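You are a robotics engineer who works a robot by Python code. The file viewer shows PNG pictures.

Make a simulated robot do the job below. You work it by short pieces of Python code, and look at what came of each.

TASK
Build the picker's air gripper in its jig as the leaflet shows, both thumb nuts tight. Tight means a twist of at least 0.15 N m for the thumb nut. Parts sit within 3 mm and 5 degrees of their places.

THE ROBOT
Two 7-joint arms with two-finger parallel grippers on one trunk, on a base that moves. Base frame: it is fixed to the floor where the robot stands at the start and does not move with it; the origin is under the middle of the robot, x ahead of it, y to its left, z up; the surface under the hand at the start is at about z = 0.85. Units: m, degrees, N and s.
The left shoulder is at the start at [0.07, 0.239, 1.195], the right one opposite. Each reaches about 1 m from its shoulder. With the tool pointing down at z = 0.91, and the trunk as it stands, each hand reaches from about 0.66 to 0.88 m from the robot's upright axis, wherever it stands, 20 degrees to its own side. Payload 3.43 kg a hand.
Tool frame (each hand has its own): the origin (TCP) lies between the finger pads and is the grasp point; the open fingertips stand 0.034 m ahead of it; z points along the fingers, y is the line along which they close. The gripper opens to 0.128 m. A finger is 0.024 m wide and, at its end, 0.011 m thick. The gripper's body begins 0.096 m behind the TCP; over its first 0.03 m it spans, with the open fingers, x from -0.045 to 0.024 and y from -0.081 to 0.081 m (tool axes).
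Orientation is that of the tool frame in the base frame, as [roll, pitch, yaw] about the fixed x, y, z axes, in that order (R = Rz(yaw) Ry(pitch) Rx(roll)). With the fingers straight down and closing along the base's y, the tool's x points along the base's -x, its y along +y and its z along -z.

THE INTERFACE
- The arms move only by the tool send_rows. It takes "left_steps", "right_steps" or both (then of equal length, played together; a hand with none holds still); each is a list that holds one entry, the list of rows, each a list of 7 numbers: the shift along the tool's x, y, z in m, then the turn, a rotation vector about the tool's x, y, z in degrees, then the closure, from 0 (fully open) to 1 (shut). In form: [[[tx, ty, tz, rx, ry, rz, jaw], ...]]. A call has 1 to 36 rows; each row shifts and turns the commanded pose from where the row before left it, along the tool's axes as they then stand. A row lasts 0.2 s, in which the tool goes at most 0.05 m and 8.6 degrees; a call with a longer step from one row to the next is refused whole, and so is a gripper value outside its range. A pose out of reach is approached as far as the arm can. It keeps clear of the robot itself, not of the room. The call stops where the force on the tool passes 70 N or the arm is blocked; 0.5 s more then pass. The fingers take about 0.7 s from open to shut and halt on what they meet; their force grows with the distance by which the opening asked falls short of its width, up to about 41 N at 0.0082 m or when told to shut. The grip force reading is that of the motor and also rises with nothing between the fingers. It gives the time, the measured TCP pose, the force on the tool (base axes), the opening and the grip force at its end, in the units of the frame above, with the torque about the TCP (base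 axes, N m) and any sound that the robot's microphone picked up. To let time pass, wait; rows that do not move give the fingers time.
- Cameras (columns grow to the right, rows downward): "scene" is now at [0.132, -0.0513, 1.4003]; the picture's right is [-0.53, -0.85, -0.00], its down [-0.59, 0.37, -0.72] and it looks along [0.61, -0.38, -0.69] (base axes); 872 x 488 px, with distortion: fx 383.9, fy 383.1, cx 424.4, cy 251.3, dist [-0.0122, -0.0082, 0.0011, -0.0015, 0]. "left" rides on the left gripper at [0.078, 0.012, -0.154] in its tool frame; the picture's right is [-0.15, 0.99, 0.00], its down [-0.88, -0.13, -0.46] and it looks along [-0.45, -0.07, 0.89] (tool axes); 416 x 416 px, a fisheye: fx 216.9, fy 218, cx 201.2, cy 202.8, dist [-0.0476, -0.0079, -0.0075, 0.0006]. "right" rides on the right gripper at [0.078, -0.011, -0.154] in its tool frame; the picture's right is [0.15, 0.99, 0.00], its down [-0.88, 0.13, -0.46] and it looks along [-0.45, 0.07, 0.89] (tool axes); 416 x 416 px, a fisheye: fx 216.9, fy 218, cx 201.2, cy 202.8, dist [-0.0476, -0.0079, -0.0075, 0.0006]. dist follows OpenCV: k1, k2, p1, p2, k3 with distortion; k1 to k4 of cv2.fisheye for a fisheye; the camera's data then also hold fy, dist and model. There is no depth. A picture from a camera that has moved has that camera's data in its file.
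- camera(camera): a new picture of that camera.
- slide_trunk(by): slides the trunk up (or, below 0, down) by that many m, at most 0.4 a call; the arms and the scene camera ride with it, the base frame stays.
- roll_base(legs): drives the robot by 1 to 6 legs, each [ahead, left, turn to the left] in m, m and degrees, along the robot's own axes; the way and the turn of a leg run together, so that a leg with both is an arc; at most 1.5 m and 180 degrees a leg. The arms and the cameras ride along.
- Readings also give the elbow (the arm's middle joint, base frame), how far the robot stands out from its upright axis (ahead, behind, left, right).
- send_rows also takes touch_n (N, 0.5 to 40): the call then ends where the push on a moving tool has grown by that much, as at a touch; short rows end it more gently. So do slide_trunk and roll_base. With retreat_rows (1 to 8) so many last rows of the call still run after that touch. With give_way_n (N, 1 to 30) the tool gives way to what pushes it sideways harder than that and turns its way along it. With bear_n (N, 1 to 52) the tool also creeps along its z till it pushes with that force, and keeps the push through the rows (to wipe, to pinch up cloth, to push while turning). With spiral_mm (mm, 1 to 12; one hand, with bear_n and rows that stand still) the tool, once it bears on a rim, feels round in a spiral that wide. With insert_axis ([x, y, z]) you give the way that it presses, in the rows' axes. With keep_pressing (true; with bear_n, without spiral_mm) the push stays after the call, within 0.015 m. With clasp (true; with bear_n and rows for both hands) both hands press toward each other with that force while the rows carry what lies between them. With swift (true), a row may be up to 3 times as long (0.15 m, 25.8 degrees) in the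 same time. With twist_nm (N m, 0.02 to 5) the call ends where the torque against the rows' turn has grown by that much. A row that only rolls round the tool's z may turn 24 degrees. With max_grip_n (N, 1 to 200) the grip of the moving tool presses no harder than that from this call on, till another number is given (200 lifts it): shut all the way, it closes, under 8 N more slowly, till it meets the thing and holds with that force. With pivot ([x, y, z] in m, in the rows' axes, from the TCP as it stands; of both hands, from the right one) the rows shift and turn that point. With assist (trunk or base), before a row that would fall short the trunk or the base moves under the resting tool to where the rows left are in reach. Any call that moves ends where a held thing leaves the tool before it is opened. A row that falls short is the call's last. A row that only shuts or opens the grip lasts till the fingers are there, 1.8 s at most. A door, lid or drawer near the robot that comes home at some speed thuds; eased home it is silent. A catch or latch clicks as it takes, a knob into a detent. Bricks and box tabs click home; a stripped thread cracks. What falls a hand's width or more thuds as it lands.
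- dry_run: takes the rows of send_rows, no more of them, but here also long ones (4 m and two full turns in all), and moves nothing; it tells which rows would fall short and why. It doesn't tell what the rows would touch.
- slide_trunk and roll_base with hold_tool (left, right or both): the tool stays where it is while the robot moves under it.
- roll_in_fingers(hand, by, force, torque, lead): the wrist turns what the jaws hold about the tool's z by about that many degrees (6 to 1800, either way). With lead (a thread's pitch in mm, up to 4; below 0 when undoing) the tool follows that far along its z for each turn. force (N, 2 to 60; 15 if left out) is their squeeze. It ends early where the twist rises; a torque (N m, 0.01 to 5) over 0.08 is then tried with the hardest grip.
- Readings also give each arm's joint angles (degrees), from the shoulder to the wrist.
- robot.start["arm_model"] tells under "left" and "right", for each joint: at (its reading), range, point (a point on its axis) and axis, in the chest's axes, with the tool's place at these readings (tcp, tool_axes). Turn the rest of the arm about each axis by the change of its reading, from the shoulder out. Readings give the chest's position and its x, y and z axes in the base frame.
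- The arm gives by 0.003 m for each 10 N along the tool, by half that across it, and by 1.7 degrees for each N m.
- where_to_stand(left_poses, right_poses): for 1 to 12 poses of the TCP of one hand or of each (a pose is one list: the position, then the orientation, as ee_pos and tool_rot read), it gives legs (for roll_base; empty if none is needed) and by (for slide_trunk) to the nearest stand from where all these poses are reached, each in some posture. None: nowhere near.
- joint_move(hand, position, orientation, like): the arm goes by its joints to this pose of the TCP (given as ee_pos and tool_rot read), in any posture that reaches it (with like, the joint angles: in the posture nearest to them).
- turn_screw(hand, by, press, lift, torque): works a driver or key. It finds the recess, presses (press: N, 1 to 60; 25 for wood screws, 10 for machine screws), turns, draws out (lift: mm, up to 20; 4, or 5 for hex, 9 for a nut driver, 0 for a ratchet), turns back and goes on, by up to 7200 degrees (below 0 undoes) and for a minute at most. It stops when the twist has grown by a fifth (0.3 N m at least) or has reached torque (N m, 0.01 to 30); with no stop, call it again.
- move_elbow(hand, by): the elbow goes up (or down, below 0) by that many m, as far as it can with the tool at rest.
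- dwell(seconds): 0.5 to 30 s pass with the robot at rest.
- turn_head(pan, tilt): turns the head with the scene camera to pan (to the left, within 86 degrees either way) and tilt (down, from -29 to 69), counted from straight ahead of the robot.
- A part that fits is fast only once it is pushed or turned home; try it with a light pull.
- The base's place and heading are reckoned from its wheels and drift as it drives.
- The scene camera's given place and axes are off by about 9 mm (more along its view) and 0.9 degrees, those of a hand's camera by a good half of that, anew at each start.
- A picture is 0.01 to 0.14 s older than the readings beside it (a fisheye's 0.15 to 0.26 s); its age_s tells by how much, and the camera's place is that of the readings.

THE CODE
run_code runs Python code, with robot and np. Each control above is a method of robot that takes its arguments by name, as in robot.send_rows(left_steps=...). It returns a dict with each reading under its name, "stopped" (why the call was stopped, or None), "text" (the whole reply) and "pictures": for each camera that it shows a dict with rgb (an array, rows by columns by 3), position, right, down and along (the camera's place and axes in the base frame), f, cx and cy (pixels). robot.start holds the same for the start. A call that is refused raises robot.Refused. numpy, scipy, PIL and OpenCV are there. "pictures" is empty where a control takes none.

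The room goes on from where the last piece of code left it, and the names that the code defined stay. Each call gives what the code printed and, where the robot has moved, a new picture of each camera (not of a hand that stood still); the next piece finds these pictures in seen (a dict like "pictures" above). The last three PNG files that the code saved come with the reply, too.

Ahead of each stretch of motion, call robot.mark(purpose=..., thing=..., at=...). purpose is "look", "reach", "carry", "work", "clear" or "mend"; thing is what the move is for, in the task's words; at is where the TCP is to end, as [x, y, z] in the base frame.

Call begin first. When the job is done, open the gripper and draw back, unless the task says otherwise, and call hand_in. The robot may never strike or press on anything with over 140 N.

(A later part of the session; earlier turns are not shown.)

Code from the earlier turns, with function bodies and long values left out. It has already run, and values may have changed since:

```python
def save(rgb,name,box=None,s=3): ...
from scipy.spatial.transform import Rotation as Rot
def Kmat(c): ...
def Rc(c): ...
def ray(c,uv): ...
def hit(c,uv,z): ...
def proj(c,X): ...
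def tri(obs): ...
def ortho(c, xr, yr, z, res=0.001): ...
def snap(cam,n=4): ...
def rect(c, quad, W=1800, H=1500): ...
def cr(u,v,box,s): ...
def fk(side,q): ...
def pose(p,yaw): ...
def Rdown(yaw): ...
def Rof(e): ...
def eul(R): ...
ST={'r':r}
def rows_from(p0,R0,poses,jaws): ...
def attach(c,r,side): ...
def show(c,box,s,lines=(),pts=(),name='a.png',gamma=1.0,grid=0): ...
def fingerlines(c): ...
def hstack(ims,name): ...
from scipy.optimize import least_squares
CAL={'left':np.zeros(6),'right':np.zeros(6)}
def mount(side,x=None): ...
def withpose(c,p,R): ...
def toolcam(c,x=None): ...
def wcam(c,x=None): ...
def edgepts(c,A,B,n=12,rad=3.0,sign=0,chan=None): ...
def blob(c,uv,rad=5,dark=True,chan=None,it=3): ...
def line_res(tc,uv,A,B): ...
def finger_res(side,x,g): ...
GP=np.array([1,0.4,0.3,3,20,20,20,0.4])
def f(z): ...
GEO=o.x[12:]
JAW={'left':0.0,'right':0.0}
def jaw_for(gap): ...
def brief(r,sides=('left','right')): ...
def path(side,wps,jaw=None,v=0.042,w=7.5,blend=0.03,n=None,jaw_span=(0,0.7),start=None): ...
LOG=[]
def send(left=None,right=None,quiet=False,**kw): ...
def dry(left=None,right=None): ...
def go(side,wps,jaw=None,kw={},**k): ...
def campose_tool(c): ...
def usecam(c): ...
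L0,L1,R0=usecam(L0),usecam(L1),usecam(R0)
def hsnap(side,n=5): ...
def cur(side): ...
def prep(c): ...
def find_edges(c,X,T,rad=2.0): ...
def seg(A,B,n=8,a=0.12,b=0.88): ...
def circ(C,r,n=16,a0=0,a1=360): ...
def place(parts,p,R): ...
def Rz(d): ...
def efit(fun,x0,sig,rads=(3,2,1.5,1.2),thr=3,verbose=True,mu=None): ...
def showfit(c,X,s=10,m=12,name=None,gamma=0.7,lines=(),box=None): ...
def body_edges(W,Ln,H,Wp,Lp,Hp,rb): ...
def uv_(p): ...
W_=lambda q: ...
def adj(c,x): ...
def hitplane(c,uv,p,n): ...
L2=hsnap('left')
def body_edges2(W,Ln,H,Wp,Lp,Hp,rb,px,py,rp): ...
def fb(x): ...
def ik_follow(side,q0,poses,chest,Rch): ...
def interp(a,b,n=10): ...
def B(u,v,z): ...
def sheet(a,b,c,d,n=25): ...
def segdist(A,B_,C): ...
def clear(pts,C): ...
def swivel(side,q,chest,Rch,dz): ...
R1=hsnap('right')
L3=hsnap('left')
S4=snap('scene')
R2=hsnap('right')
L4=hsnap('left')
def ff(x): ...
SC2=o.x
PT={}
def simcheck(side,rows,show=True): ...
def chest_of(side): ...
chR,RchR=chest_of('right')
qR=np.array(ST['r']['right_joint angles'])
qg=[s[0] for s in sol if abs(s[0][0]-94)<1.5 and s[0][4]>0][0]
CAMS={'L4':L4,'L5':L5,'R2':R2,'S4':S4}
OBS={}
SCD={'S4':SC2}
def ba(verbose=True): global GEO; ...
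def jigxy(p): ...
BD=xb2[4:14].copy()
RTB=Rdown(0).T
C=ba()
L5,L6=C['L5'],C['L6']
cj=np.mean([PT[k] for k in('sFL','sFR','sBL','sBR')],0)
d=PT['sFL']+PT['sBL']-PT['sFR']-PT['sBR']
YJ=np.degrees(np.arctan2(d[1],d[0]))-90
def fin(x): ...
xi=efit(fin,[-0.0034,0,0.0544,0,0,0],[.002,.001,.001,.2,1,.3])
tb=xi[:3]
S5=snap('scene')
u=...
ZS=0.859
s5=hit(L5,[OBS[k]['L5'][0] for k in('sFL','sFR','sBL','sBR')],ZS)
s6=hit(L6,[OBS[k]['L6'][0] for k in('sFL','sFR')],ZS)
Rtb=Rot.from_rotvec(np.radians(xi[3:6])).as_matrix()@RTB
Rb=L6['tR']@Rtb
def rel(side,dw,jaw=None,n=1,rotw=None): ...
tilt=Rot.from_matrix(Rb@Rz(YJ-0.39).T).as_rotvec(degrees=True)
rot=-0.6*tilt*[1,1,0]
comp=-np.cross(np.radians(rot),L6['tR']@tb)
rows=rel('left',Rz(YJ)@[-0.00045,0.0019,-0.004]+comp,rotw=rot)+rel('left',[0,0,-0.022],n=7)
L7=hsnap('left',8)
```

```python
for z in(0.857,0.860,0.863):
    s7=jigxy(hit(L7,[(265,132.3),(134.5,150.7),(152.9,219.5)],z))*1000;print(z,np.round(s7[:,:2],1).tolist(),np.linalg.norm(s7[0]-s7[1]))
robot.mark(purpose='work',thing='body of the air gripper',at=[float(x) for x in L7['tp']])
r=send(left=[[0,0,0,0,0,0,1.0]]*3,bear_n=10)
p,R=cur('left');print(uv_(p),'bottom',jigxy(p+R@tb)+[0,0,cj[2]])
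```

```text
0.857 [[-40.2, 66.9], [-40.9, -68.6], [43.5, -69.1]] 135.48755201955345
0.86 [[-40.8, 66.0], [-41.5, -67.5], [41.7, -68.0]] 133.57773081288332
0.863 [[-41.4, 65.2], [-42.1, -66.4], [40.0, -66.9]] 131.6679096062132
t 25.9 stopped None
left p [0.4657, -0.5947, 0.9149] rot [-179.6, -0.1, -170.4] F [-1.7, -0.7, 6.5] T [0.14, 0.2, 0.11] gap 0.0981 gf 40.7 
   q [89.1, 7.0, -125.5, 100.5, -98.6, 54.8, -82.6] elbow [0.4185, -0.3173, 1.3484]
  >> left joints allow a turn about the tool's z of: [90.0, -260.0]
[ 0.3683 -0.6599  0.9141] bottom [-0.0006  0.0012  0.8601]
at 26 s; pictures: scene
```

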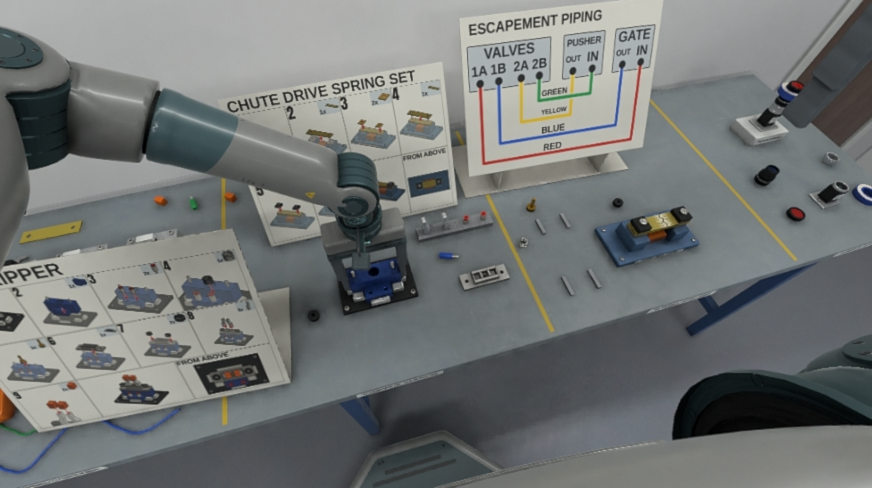

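```python
L8=hsnap('left',8)
Rch=Rz(8.7)
qa=[89.3,7.0,-125.5,100.8,-98.7,54.9,-82.2];qb=ST['r']['left_joint angles']
pa,Ra,_,_=fk('left',qa);pb_,Rb_,_,_=fk('left',qb)
print('fk diff',Rch@(pb_-pa),Rot.from_matrix(Rch@Rb_@Ra.T@Rch.T).as_rotvec(degrees=True))
print('cam diff',L8['tp']-L7['tp'],Rot.from_matrix(L8['tR']@L7['tR'].T).as_rotvec(degrees=True))
print('read diff',L8['rp']-L7['rp'],Rot.from_matrix(L8['rR']@L7['rR'].T).as_rotvec(degrees=True))
for u in[(265,132.3),(134.5,150.7)]: print(blob(L7,u,7,False),blob(L8,u,7,False))
for c in(L0,L1,L2,L3,L4,L5,L6,L7,L8,R0,R1,R2):
    print(np.round(c['rR'].T@(c['tp']-c['rp'])*1000,1),np.round(Rot.from_matrix(c['rR'].T@c['tR']).as_rotvec(degrees=True),2))
print(ST['r']['text'])
```

```text
fk diff [ 0.0005 -0.0001 -0.0016] [-0.0813  0.1059 -0.0998]
cam diff [-0.0001  0.0018 -0.0016] [-0.1135  0.2919 -0.0826]
read diff [ 0.      0.0002 -0.0001] [-0.1152  0.082   0.1001]
[264.471 131.443] [264.3806 131.5527]
[134.4685 150.1854] [134.4546 150.178 ]
[ 0.7 -0.7 -1.2] [-0.07 -0.04 -0.11]
[ 0.7 -1.2  0.6] [0.02 0.18 0.  ]
[ 0.3 -1.  -0.6] [-0.2   0.04  0.03]
[ 0.8 -0.9 -1.4] [0.04 0.17 0.11]
[ 1.3 -0.4 -0.3] [ 0.05  0.03 -0.01]
[-0.4 -1.5  0.1] [ 0.    0.09 -0.08]
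[ 1.7 -1.  -0.1] [-0.07  0.17  0.01]
[-0.1 -1.9 -0.7] [ 0.03  0.03 -0.1 ]
[-0.3 -0.3  0.8] [-0.    0.23  0.08]
[-0.3  1.1  0.8] [ 0.06  0.03 -0.08]
[-0.6  1.   1. ] [-0.01 -0.01 -0.11]
[-1.3  0.4 -1.3] [0.08 0.12 0.02]
time: 25.9
left_ee_pos: [0.4657, -0.5947, 0.9149]
left_tool_rot: [-179.6, -0.1, -170.4]
left_force: [-1.7, -0.7, 6.5]
left_mean force: [-1.13, -0.01, 1.98]
left_ft_torque: [0.14, 0.2, 0.11]
left_finger_gap: 0.0981
left_gripper_force: 40.7
left_joint angles: [89.1, 7.0, -125.5, 100.5, -98.6, 54.8, -82.6]
left_elbow: [0.4185, -0.3173, 1.3484]
right_ee_pos: [0.3758, -1.1138, 1.3385]
right_tool_rot: [179.8, -0.1, -171.3]
right_force: [-0.7, -0.6, -0.7]
right_mean force: [0.3, -0.08, 0.39]
right_ft_torque: [-0.02, -0.02, -0.01]
right_finger_gap: 0.1279
right_gripper_force: 0.0
right_joint angles: [23.8, 123.8, -14.6, 123.3, 122.5, -83.4, 20.0]
right_elbow: [0.0647, -1.2484, 1.5982]
left joints allow a turn about the tool's z of: [90.0, -260.0]
trunk travel left (down, up): [-0.852, 0.088]
robot x, y, heading: [-0.0336, -0.6586, 8.7]
stands out: [0.579, 0.299, 0.335, 0.687]
chest position: [-0.0279, -0.6578, 1.373]
chest axes: [[0.9885, 0.1509, -0.0024], [-0.1509, 0.9885, 0.0018], [0.0027, -0.0014, 1.0]]
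head pan, tilt: [-15.0, 57.9]
at 26 s; pictures: none, as the robot has not moved
```

```python
def cur_raw(side):
    c=robot.camera(camera=side)['pictures'][side]
    p1,R1=campose_tool({'side':side,'nom':(np.array(c['position']),Rc(c))})
    r=ST['r'];p2,R2=np.array(r[side+'_ee_pos']),Rof(r[side+'_tool_rot'])
    R=R2@Rot.from_rotvec(0.35*Rot.from_matrix(R2.T@R1).as_rotvec()).as_matrix()
    return 0.65*p2+0.35*p1,R
EST={}
def est_reset(side): EST[side]=[*cur_raw(side),1]
def cur(side): return EST[side][0].copy(),EST[side][1].copy()
def est_update(side,rows,r,exact):
    if not exact or side not in EST: est_reset(side);return
    p,R,n=EST[side]
    for w in rows:
        p=p+R@np.array(w[:3]);R=R@Rot.from_rotvec(np.radians(w[3:6])).as_matrix()
    pm,Rm=cur_raw(side);n=min(n+1,4)
    dp=pm-p;dr=Rot.from_matrix(Rm@R.T).as_rotvec()
    print('   reading-expected mm',np.round(dp@Rz(YJ)*1000,1),'deg',np.round(np.degrees(dr)@Rz(YJ),2))
    if np.linalg.norm(dp)>0.005: est_reset(side);return
    EST[side]=[p+dp/n,Rot.from_rotvec(dr/n).as_matrix()@R,n]
def send(left=None,right=None,quiet=False,**kw):
    a={}
    if left is not None and right is not None:
        N=max(len(left),len(right))
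        left=left+[[0,0,0,0,0,0,left[-1][6]]]*(N-len(left));right=right+[[0,0,0,0,0,0,right[-1][6]]]*(N-len(right))
    if left is not None:a['left_steps']=[left]
    if right is not None:a['right_steps']=[right]
    r=robot.send_rows(**a,**kw);ST['r']=r;LOG.append(r['text'])
    ex=r['stopped'] is None and not any(k in kw for k in('bear_n','give_way_n','pivot','assist'))
    if not quiet: brief(r,[s for s,x in(('left',left),('right',right)) if x is not None])
    for s,x in(('left',left),('right',right)):
        if x is not None:
            JAW[s]=x[-1][6];est_update(s,x,r,ex);p,R=cur(s);print('   est',s,uv_(p),eul(R))
    return r
def hsnap(side,n=6):
    c=attach(snap(side,n),ST['r'],side);c['nom']=(c['position'].copy(),Rc(c).copy());c['rp'],c['rR']=c['tp'],c['tR'];c['tp'],c['tR']=cur(side);return wcam(c)
est_reset('left');est_reset('right')
p,R=cur('left');park=B(0.48,-0.33,1.22)
robot.mark(purpose='clear',thing='body of the air gripper',at=[float(x) for x in park])
j=jaw_for(0.112);JAW['left']=j
rows=[[0,0,0,0,0,0,j]]+path('left',[(p+[0,0,0.08],R),(B(0.43,-0.63,1.215),R),(park,Rdown(YJ))],blend=0.05)
simcheck('left',rows);print(dry(left=rows))
r=send(left=rows)
```

```text
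left rows 18 link axes to leaflet 0.125 chute 0.255 end elbow [ 0.2253 -0.1106  1.494 ] q [ 116.   47. -116.   98.  -74.   82. -133.]
every row is in reach
t 31.7 stopped None
left p [0.5231, -0.253, 1.2199] rot [179.8, 0.4, -170.0] F [-0.8, -0.5, -1.1] T [0.02, 0.02, -0.03] gap 0.1116 gf 0.1 
   q [115.7, 48.2, -114.8, 100.1, -74.7, 82.0, -131.5] elbow [0.2352, -0.0702, 1.4979]
  >> left joints allow a turn about the tool's z of: [40.0, -310.0]
   reading-expected mm [-2.7 -0.9 -0.3] deg [ 0.18 -0.33  0.11]
   est left [ 0.4787 -0.3305  1.2198] [ 179.908     0.163  -170.0676]
at 32 s; pictures: scene, left
```

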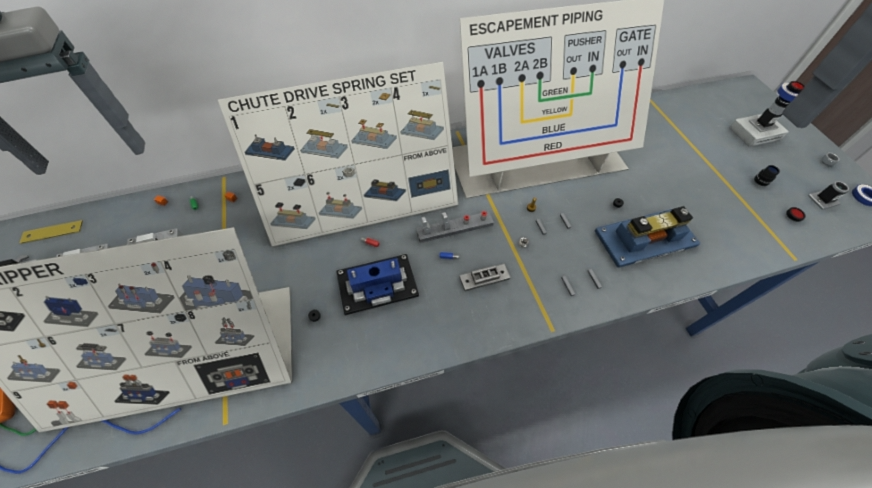

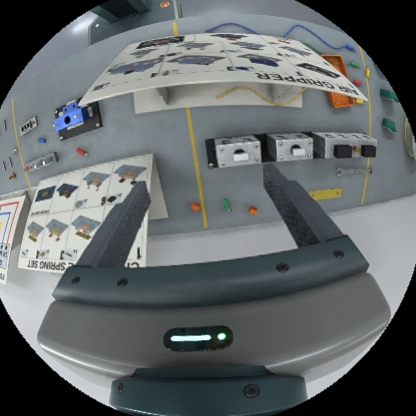

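```python
L9=hsnap('left')
tgt=(B(0.462,-0.882,0.975),Rdown(YJ))
q=ik_follow('right',qg,interp((B(0.40,-0.93,1.08),Rdown(YJ)),tgt),chR,RchR)[-1][0]
q=swivel('right',q,chR,RchR,0.02);print(q)
for t in np.linspace(0,1,9):
    p,R,pts,_=fk('right',qR+(q-qR)*t);print(uv_(RchR@p+chR),np.round((RchR@R)[:,2],2))
robot.mark(purpose='reach',thing='first air fitting',at=[float(x) for x in B(0.465,-0.881,0.90)])
r=robot.joint_move(hand='right',position=[float(x) for x in tgt[0]],orientation=[float(x) for x in eul(tgt[1])],like=[float(x) for x in q]);ST['r']=r;brief(r,['right'])
est_reset('right');print(uv_(cur('right')[0]))
R3=hsnap('right',8)
show(R3,(130,120,330,230),9,name='a.png',grid=10,gamma=0.9)
show(R3,(70,60,230,170),10,name='b.png',grid=10,gamma=0.9)
```

```text
[  88.0943   39.7838 -112.8605  100.3603   84.0705  -66.6032   60.8971]
[ 0.2014 -1.158   1.3373] [ 0. -0. -1.]
[ 0.2217 -1.1755  1.2726] [ 0.02  0.15 -0.99]
[ 0.2521 -1.1668  1.2027] [ 0.01  0.26 -0.96]
[ 0.2897 -1.1335  1.1363] [-0.02  0.34 -0.94]
[ 0.3292 -1.0816  1.0798] [-0.07  0.37 -0.93]
[ 0.3658 -1.0204  1.0357] [-0.11  0.35 -0.93]
[ 0.398  -0.9609  1.0037] [-0.13  0.27 -0.95]
[ 0.4282 -0.9127  0.983 ] [-0.09  0.15 -0.98]
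[ 0.462 -0.882  0.975] [ 0. -0. -1.]
t 37.1 stopped None
right p [0.5924, -0.7999, 0.9759] rot [179.8, -0.1, -170.1] F [-0.7, 0.6, 0.3] T [-0.01, 0.0, -0.03] gap 0.1279 gf 0.1 
   q [86.7, 40.8, -109.9, 100.4, 83.1, -68.6, 60.3] elbow [0.4494, -1.0853, 1.3385]
[ 0.462  -0.882   0.9755]
at 37 s; pictures: scene, right, a.png, b.png
```

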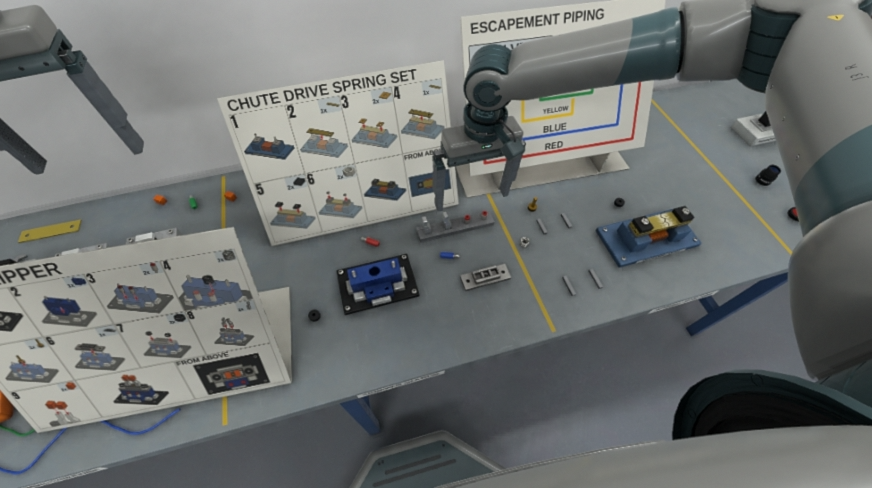

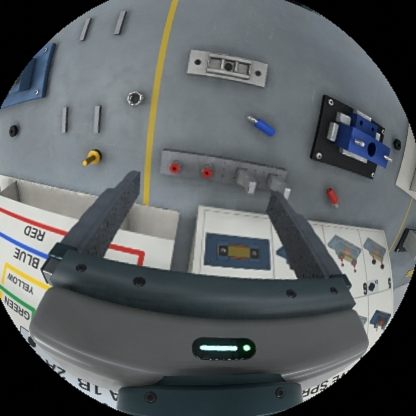

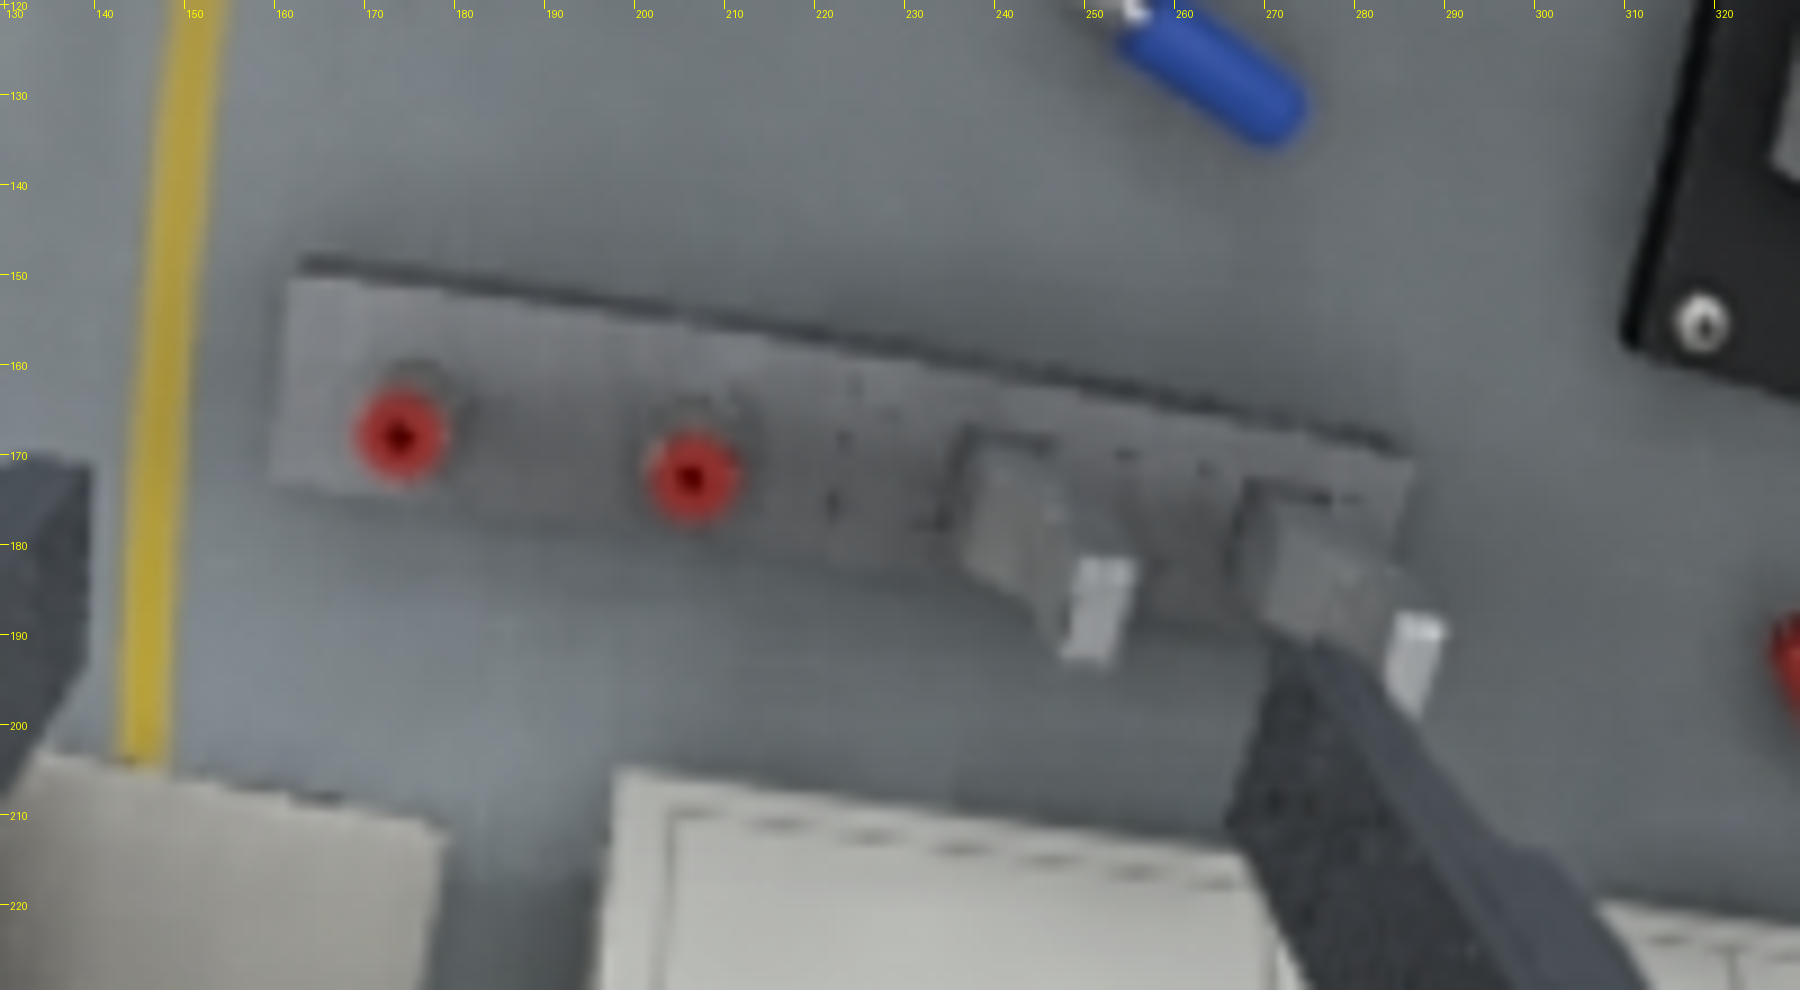

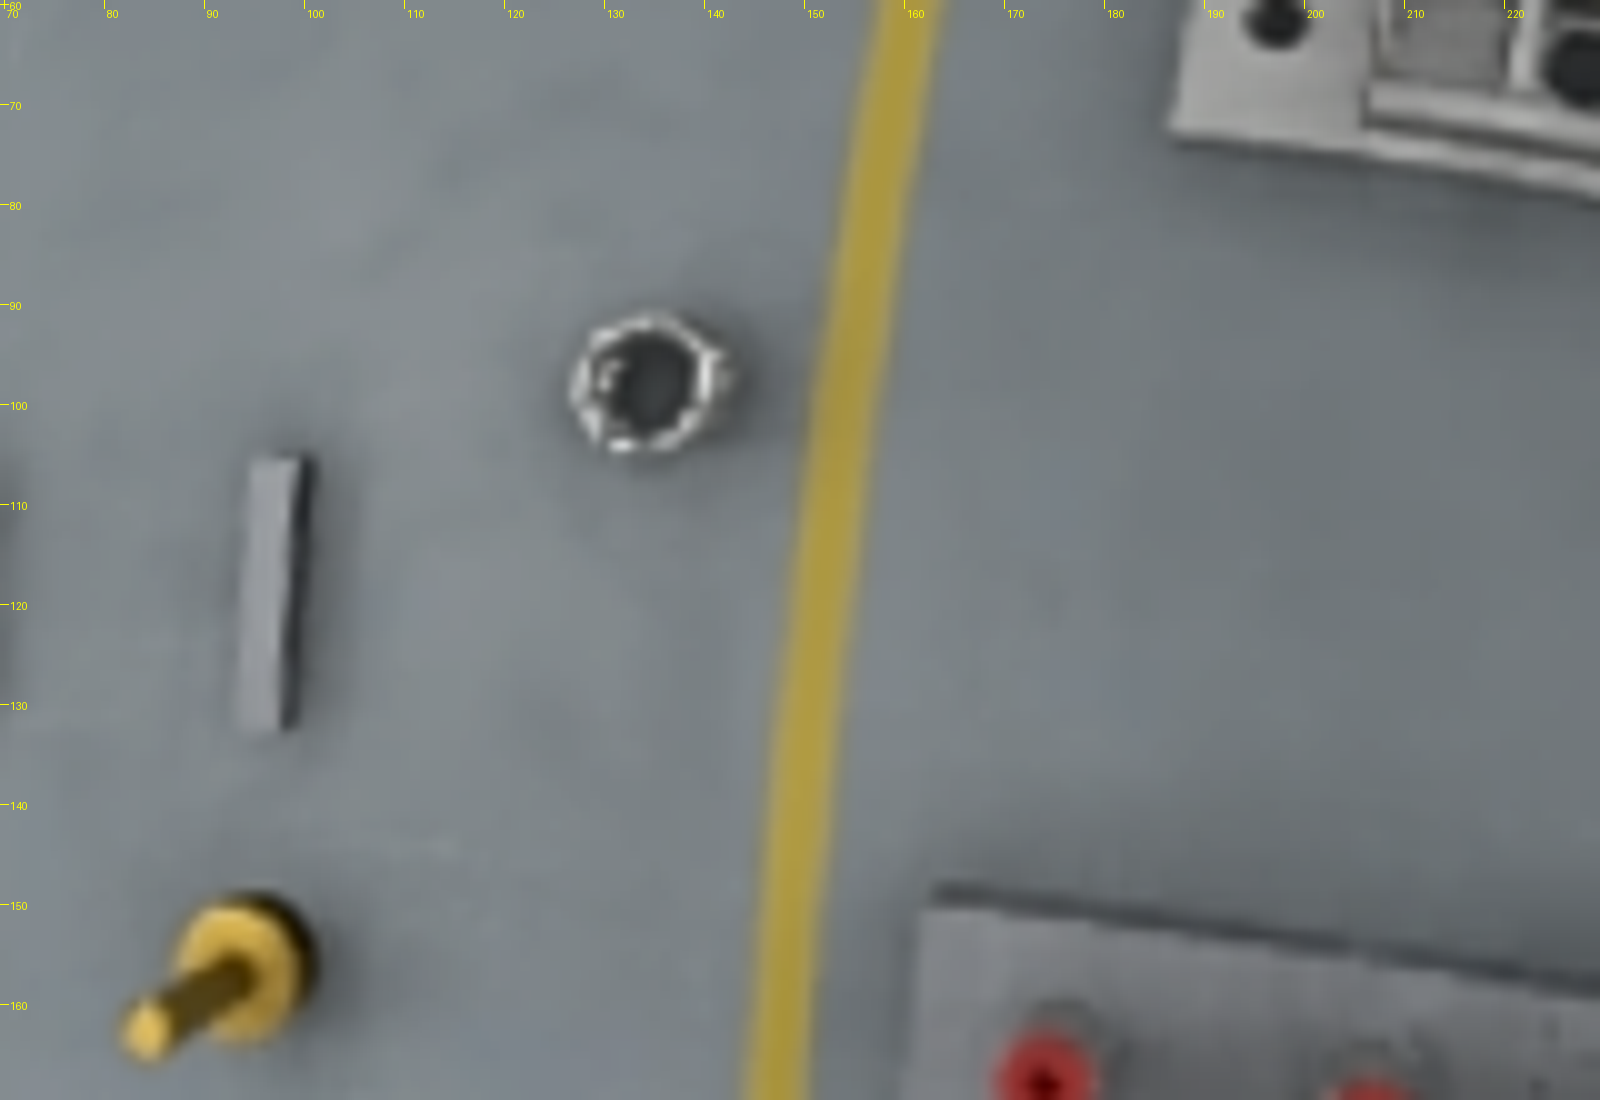

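```python
show(R3,(180,40,280,100),16,name='a.png',grid=10,gamma=0.9)
show(R3,(300,85,416,190),13,name='b.png',grid=10,gamma=0.8)
hstack([show(L7,(35,225,135,285),9,name=None,grid=10,gamma=0.8),show(L5,(40,160,140,220),9,name=None,grid=10,gamma=0.8)],'c.png')
```

```text
at 37 s; pictures: a.png, b.png, c.png
```

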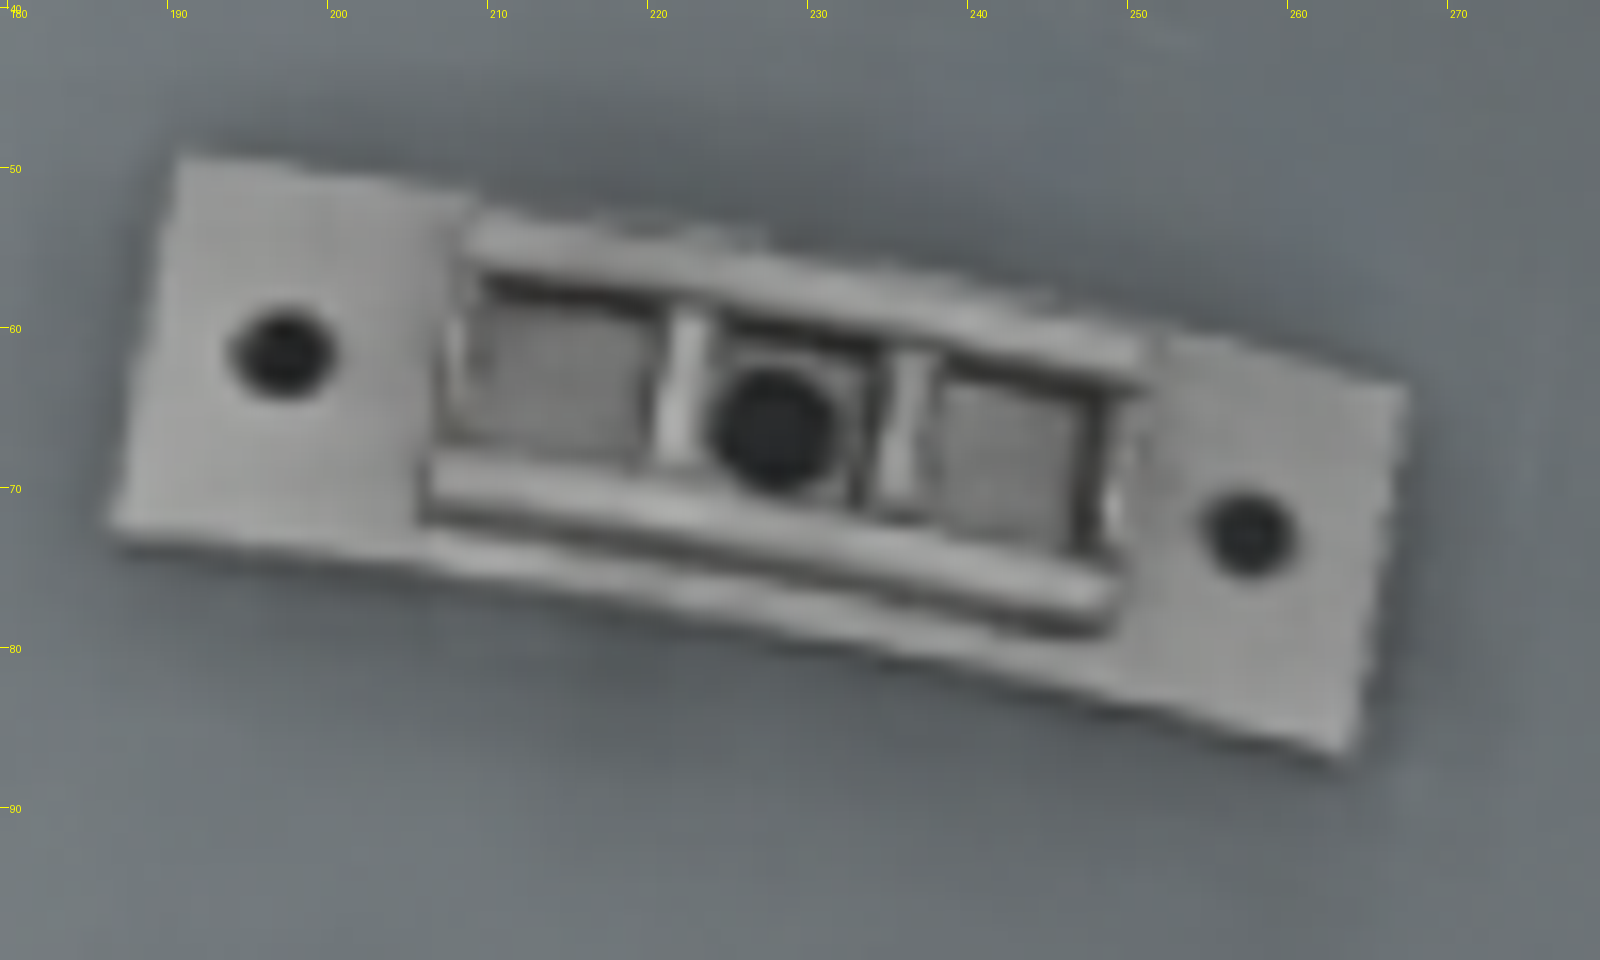

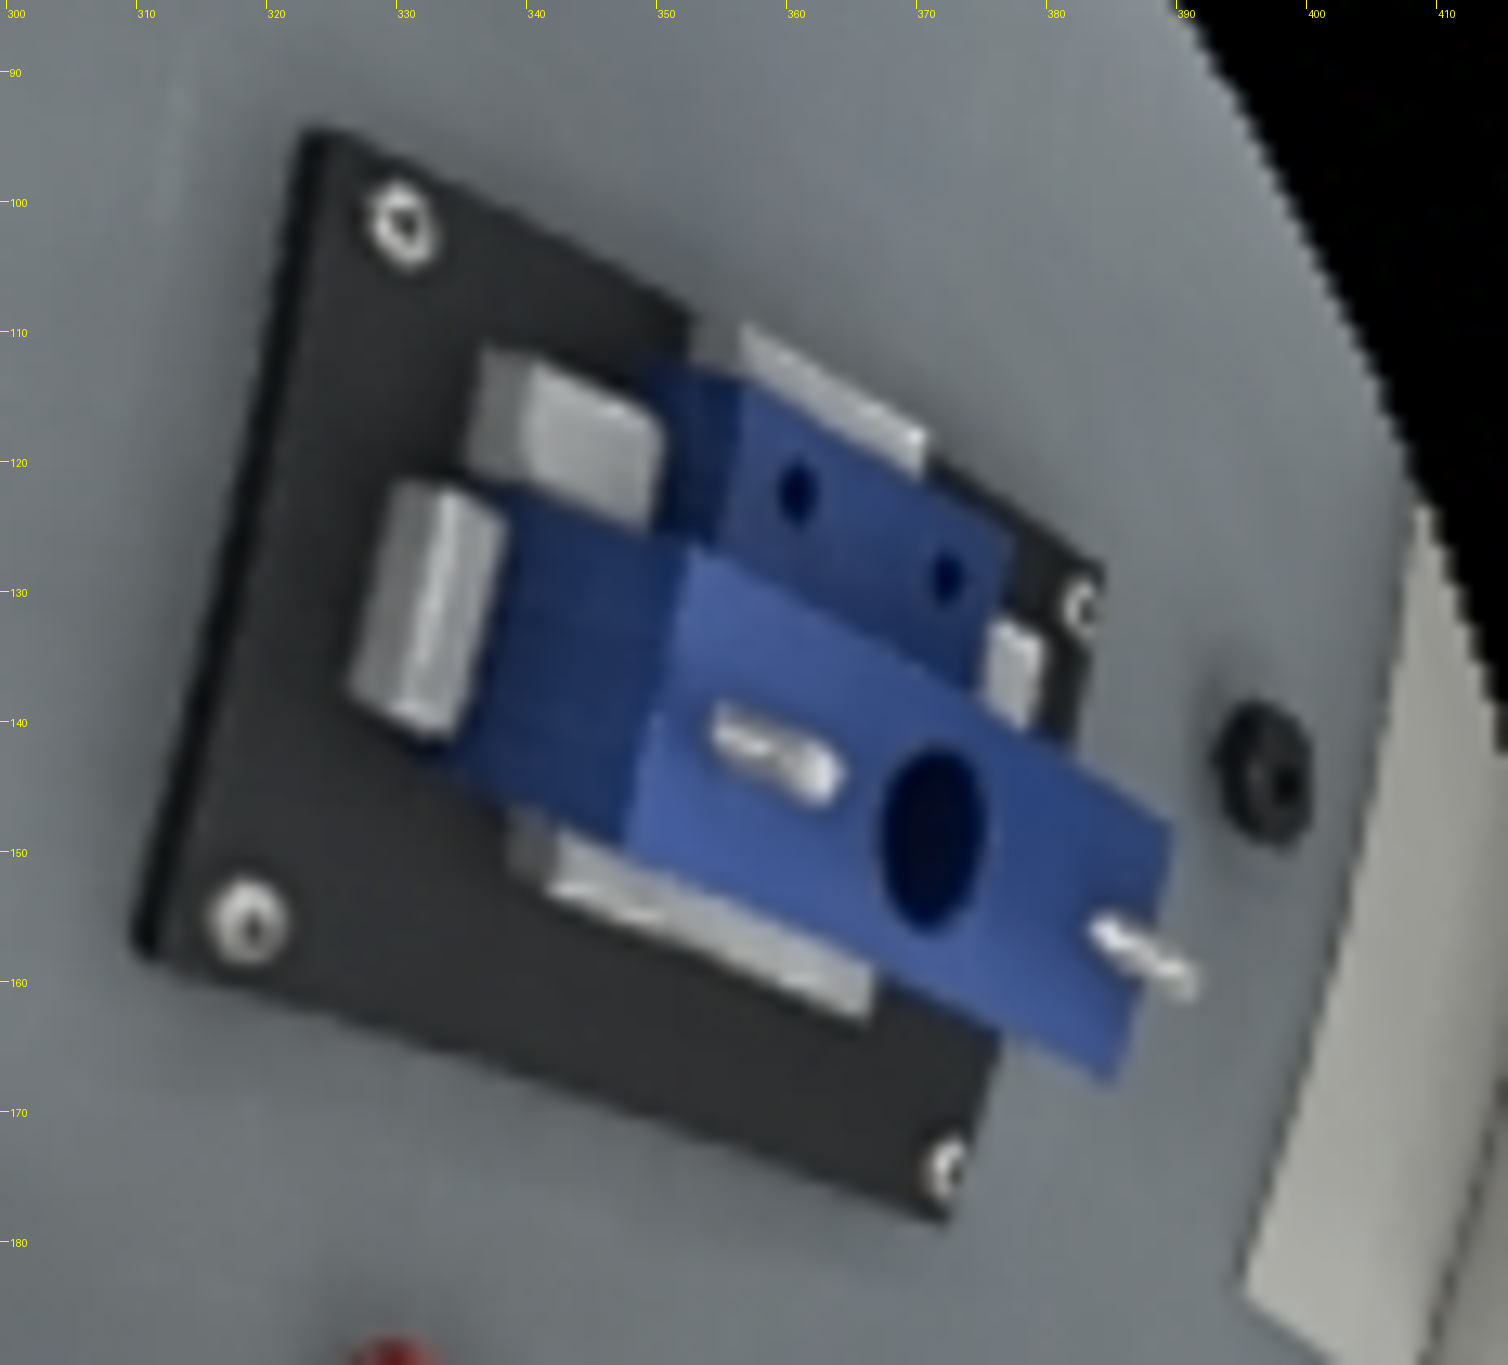

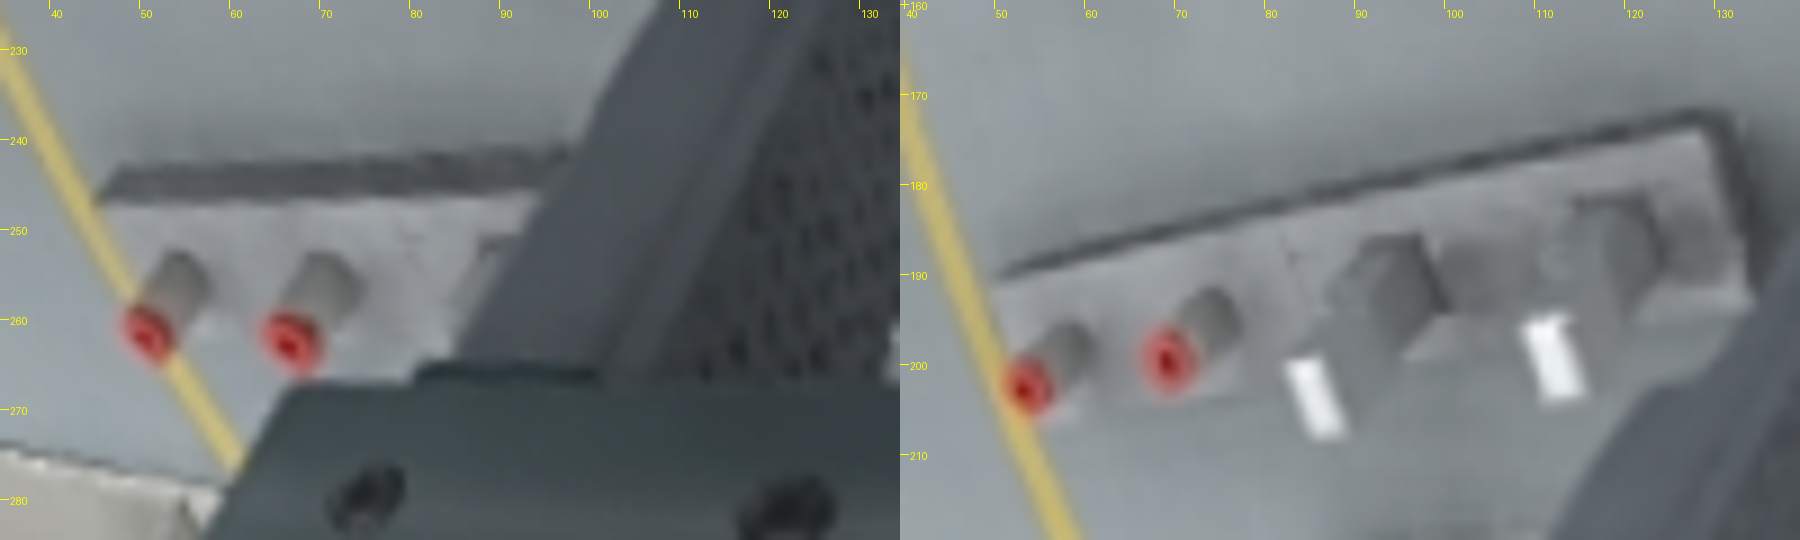

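```python
def avgpose(c):
    c=dict(c);p1,R1=campose_tool(c);c['tp']=0.65*c['rp']+0.35*p1;c['tR']=c['rR']@Rot.from_rotvec(0.35*Rot.from_matrix(c['rR'].T@R1).as_rotvec()).as_matrix();return wcam(c)
CAMS['L7']=L7;CAMS['R3']=R3;CAMS['L9']=L9
for k in('L4','L5','L6','L7','R2'):CAMS[k]=avgpose(CAMS[k])
def ob(n,k,u,s=0.3): OBS.setdefault(n,{})[k]=(np.array(u,float),s)
ob('sFL','L7',(265,132.3));ob('sFR','L7',(134.5,150.7));ob('sBR','L7',(152.9,219.6));ob('f1','L7',(66.7,262.6));ob('f2','L7',(50.7,261.8))
ob('f1','L5',(69.2,199.6));ob('f2','L5',(53.6,202.7));ob('j1','L5',(112,199.5));ob('j2','L5',(85.7,203.8))
ob('f1','R3',(206.5,172.6));ob('f2','R3',(174,168));ob('j1','R3',(286.2,193.5),0.6);ob('j2','R3',(251.5,187.3))
ob('chL','R3',(257.6,73));ob('chR','R3',(197.3,61.7));ob('sFR','R3',(330.5,101.7));ob('sBR','R3',(318.7,155.5))
ob('ptop','R3',(84.3,162.6));ob('ptop','S4',(533.4,198.8),0.7);ob('ptop','L4',(60,172.8),0.6);ob('ptop','R2',(226.3,218.3),0.7)
for n,u3,u7 in(('portR',(360.9,122.3),(183.7,156.7)),('portL',(372.3,128.9),(216.8,152)),('bore',(371.3,149.2),(205.2,195.5))):
    ob(n,'R3',u3,0.4);ob(n,'L7',u7,0.3)
PE={}
def ba(verbose=True,only=None):
    global GEO
    names=[n for n in OBS if len(OBS[n])>1];ks=[k for k in CAMS if any(k in OBS[n] for n in names)]
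    def cams(z):
        C={}
        for j,k in enumerate(ks):
            c=CAMS[k];e=z[20+6*j:26+6*j]
            if k[0]=='S': C[k]=adj(c,SC2+e)
            else:
                c=dict(c);c['tp']=c['tp']+e[:3]*1e-3;c['tR']=Rot.from_rotvec(np.radians(e[3:])).as_matrix()@c['tR'];C[k]=wcam(c,z[:6] if k[0]=='L' else z[6:12])
        return C
    z0=np.r_[CAL['left'],CAL['right'],GEO,np.concatenate([PE.get(k,np.zeros(6)) for k in ks])];n0=len(z0)
    C=cams(z0);X0=np.array([tri([(C[k],u) for k,(u,s) in OBS[n].items()])[0] for n in names])
    per={k:[(i,*OBS[n][k]) for i,n in enumerate(names) if k in OBS[n]] for k in ks}
    per={k:(np.array([a for a,_,_ in v]),np.array([a for _,a,_ in v]),np.array([a for _,_,a in v])) for k,v in per.items() if v}
    sg=np.concatenate([[5,5,5,.5,.5,.5] if k[0]=='S' else [.8,.8,.8,.12,.12,.12] for k in ks])
    def f(z):
        C=cams(z);X=X0+z[n0:].reshape(-1,3)*1e-3
        out=[((proj(C[k],X[i])-u)/s[:,None]).ravel() for k,(i,u,s) in per.items()]
        return np.r_[np.concatenate(out),finger_res('left',z[:6],z[12:20]),finger_res('right',z[6:12],z[12:20]),z[:3]/3,z[3:6]/0.3,z[6:9]/3,z[9:12]/0.3,z[12:20]/GP,z[20:n0]/sg]
    o=least_squares(f,np.r_[z0,np.zeros(X0.size)],loss='soft_l1',max_nfev=30);z=o.x
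    CAL['left'],CAL['right'],GEO=z[:6],z[6:12],z[12:20]
    for j,k in enumerate(ks):PE[k]=z[20+6*j:26+6*j]
    C=cams(z);X=X0+z[n0:].reshape(-1,3)*1e-3;sd=np.sqrt(np.diag(np.linalg.inv(o.jac.T@o.jac)))
    for n,x in zip(names,X):PT[n]=x
    if verbose:
        print('L',z[:6],'R',z[6:12]);print('sd',sd[:12])
        for k in ks[-4:]:print(k,np.round(PE[k],2))
        for i,n in enumerate(names):
            if only is None or n in only: print(n,uv_(X[i]),np.round(sd[n0+3*i:n0+3*i+3],1),'res',{k:round(float(np.linalg.norm(proj(C[k],X[i])-u)),1) for k,(u,s) in OBS[n].items()})
    return C
C=ba();R3c=C['R3']
def intool(c,X): return c['tR'].T@(np.array(X)-c['tp'])
print('f1 in tool',intool(R3c,PT['f1']),'f2',intool(R3c,PT['f2']))
print('rack top corners',uv_(hit(R3c,[(161.5,150.5),(159.5,173),(286.5,171)],0.861)))
zf=PT['f1'][2]
def ffit(x): return [(R3c,*circ([x[0],x[1],zf],x[2]))]
print(efit(ffit,[*PT['f1'][:2],0.0055],[.002,.002,.002]))
```

```text
L [-0.7068 -3.0106 -0.0622  0.3727 -0.5051 -0.0094] R [ 3.8643 -4.0591  0.1277  0.3908  0.1599 -0.1192]
sd [0.5004 0.2923 0.979  0.0823 0.1391 0.0991 0.5062 0.3748 0.9811 0.0953 0.132  0.1127]
S4 [-1.37  0.66  2.28  0.07  0.04  0.01]
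L6 [-0.3  -0.99  1.56 -0.06  0.    0.01]
L7 [ 0.44  0.53 -1.18  0.03  0.02  0.09]
R3 [ 0.03 -0.2  -1.03 -0.01 -0.03  0.  ]
sFL [ 0.3298 -0.5957  0.8622] [0.7 0.8 2.3] res {'S4': 0.2, 'L4': 0.1, 'L5': 0.1, 'L6': 0.1, 'L7': 0.1}
sFR [ 0.3315 -0.7268  0.8614] [0.7 0.6 1.7] res {'S4': 0.2, 'L4': 0.3, 'R2': 0.1, 'L5': 0.0, 'L6': 0.1, 'L7': 0.1, 'R3': 0.2}
sBL [ 0.4112 -0.5945  0.8624] [1.  1.  3.5] res {'S4': 0.3, 'L4': 0.2, 'L5': 0.0}
sBR [ 0.4133 -0.7258  0.8614] [0.8 0.6 1.7] res {'S4': 0.0, 'L4': 0.2, 'R2': 0.1, 'L5': 0.1, 'L7': 0.1, 'R3': 0.1}
chL [ 0.3279 -0.8374  0.8552] [0.8 0.7 1.7] res {'S4': 0.1, 'L4': 0.2, 'R2': 0.1, 'L5': 0.4, 'L6': 0.1, 'R3': 0.2}
chR [ 0.3291 -0.9133  0.8557] [0.9 0.8 2.1] res {'S4': 0.1, 'L4': 0.2, 'R2': 0.2, 'R3': 0.0}
f1 [ 0.4645 -0.8794  0.8783] [0.9 0.7 1.7] res {'S4': 0.0, 'L4': 0.1, 'L5': 0.0, 'L6': 0.2, 'L7': 0.1, 'R3': 0.1}
f2 [ 0.4651 -0.9194  0.8781] [1.  0.8 1.8] res {'S4': 0.2, 'L4': 0.2, 'R2': 0.2, 'L5': 0.1, 'L6': 0.1, 'L7': 0.2, 'R3': 0.0}
j1 [ 0.4629 -0.7833  0.9061] [0.9 0.7 1.7] res {'S4': 0.3, 'L4': 0.1, 'L5': 0.0, 'R3': 0.3}
j2 [ 0.4637 -0.8281  0.9056] [0.8 0.6 1.6] res {'S4': 0.2, 'L4': 0.2, 'L5': 0.1, 'R3': 0.1}
tape [ 0.1871 -0.9618  0.8471] [1.3 1.3 2.8] res {'S4': 0.1, 'L4': 0.2, 'R2': 0.1}
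ptop [ 0.4708 -1.041   0.8832] [1.6 1.7 3.1] res {'R3': 0.0, 'S4': 0.4, 'L4': 0.2, 'R2': 0.7}
portR [ 0.341  -0.6756  0.8805] [0.8 0.6 1.9] res {'R3': 0.0, 'L7': 0.0}
portL [ 0.3406 -0.6457  0.8802] [0.8 0.7 2.1] res {'R3': 0.1, 'L7': 0.0}
bore [ 0.3717 -0.6602  0.9015] [0.9 0.6 1.9] res {'R3': 0.6, 'L7': 0.1}
f1 in tool [-0.0028  0.0024  0.0962] f2 [-0.0027 -0.0375  0.0963]
rack top corners [[ 0.4499 -0.9397  0.861 ]
 [ 0.4806 -0.9391  0.861 ]
 [ 0.4474 -0.7701  0.861 ]]
x [ 0.5928 -0.7963  0.0041] 
sd [0.0002 0.0003 0.0002] rms px 0.61 n 15 / 16
[ 0.5928 -0.7963  0.0041]
at 37 s; pictures: none, as the robot has not moved
```

```python
def trow(d,jaw,n=1,rv=(0,0,0)): return [[float(x) for x in(*(np.array(d)/n),*(np.array(rv)/n),jaw)] for _ in range(n)]
d=intool(R3c,PT['f1'])-np.array([-0.003,0,0.020]);j=jaw_for(0.024)
rows=trow([d[0],d[1],0.022],j,4)+trow([0,0,0.016],j)+trow([0,0,0.018],j)+trow([0,0,d[2]-0.062],j)+trow([0,0,0.006],j)
r=send(right=rows)
R4=hsnap('right');show(R4,(160,140,250,230),14,name='a.png',grid=10,gamma=0.8)
u=blob(R4,proj(toolcam(R4),[-0.003,0,0.02]),8,False,(1,-.5,-.5));print(u,hit(toolcam(R4),u,0.02))
```

```text
t 39.1 stopped None
right p [0.5927, -0.7983, 0.8966] rot [-179.9, 0.1, -170.3] F [0.2, 0.1, -0.6] T [0.03, 0.0, 0.01] gap 0.0237 gf 0.1 
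   q [79.1, 38.1, -110.7, 94.6, 77.9, -63.6, 59.9] elbow [0.4532, -1.0688, 1.2948]
  >> right joints allow a turn about the tool's z of: [110.0, -230.0]
   reading-expected mm [ 0.6 -1.2 -2.5] deg [-0.28 -0.18 -0.14]
   est right [ 0.4618 -0.8799  0.8981] [ 179.9508   -0.0577 -170.2041]
[205.6726 198.7858] [-0.0014  0.0002  0.02  ]
at 39 s; pictures: scene, right, a.png
```

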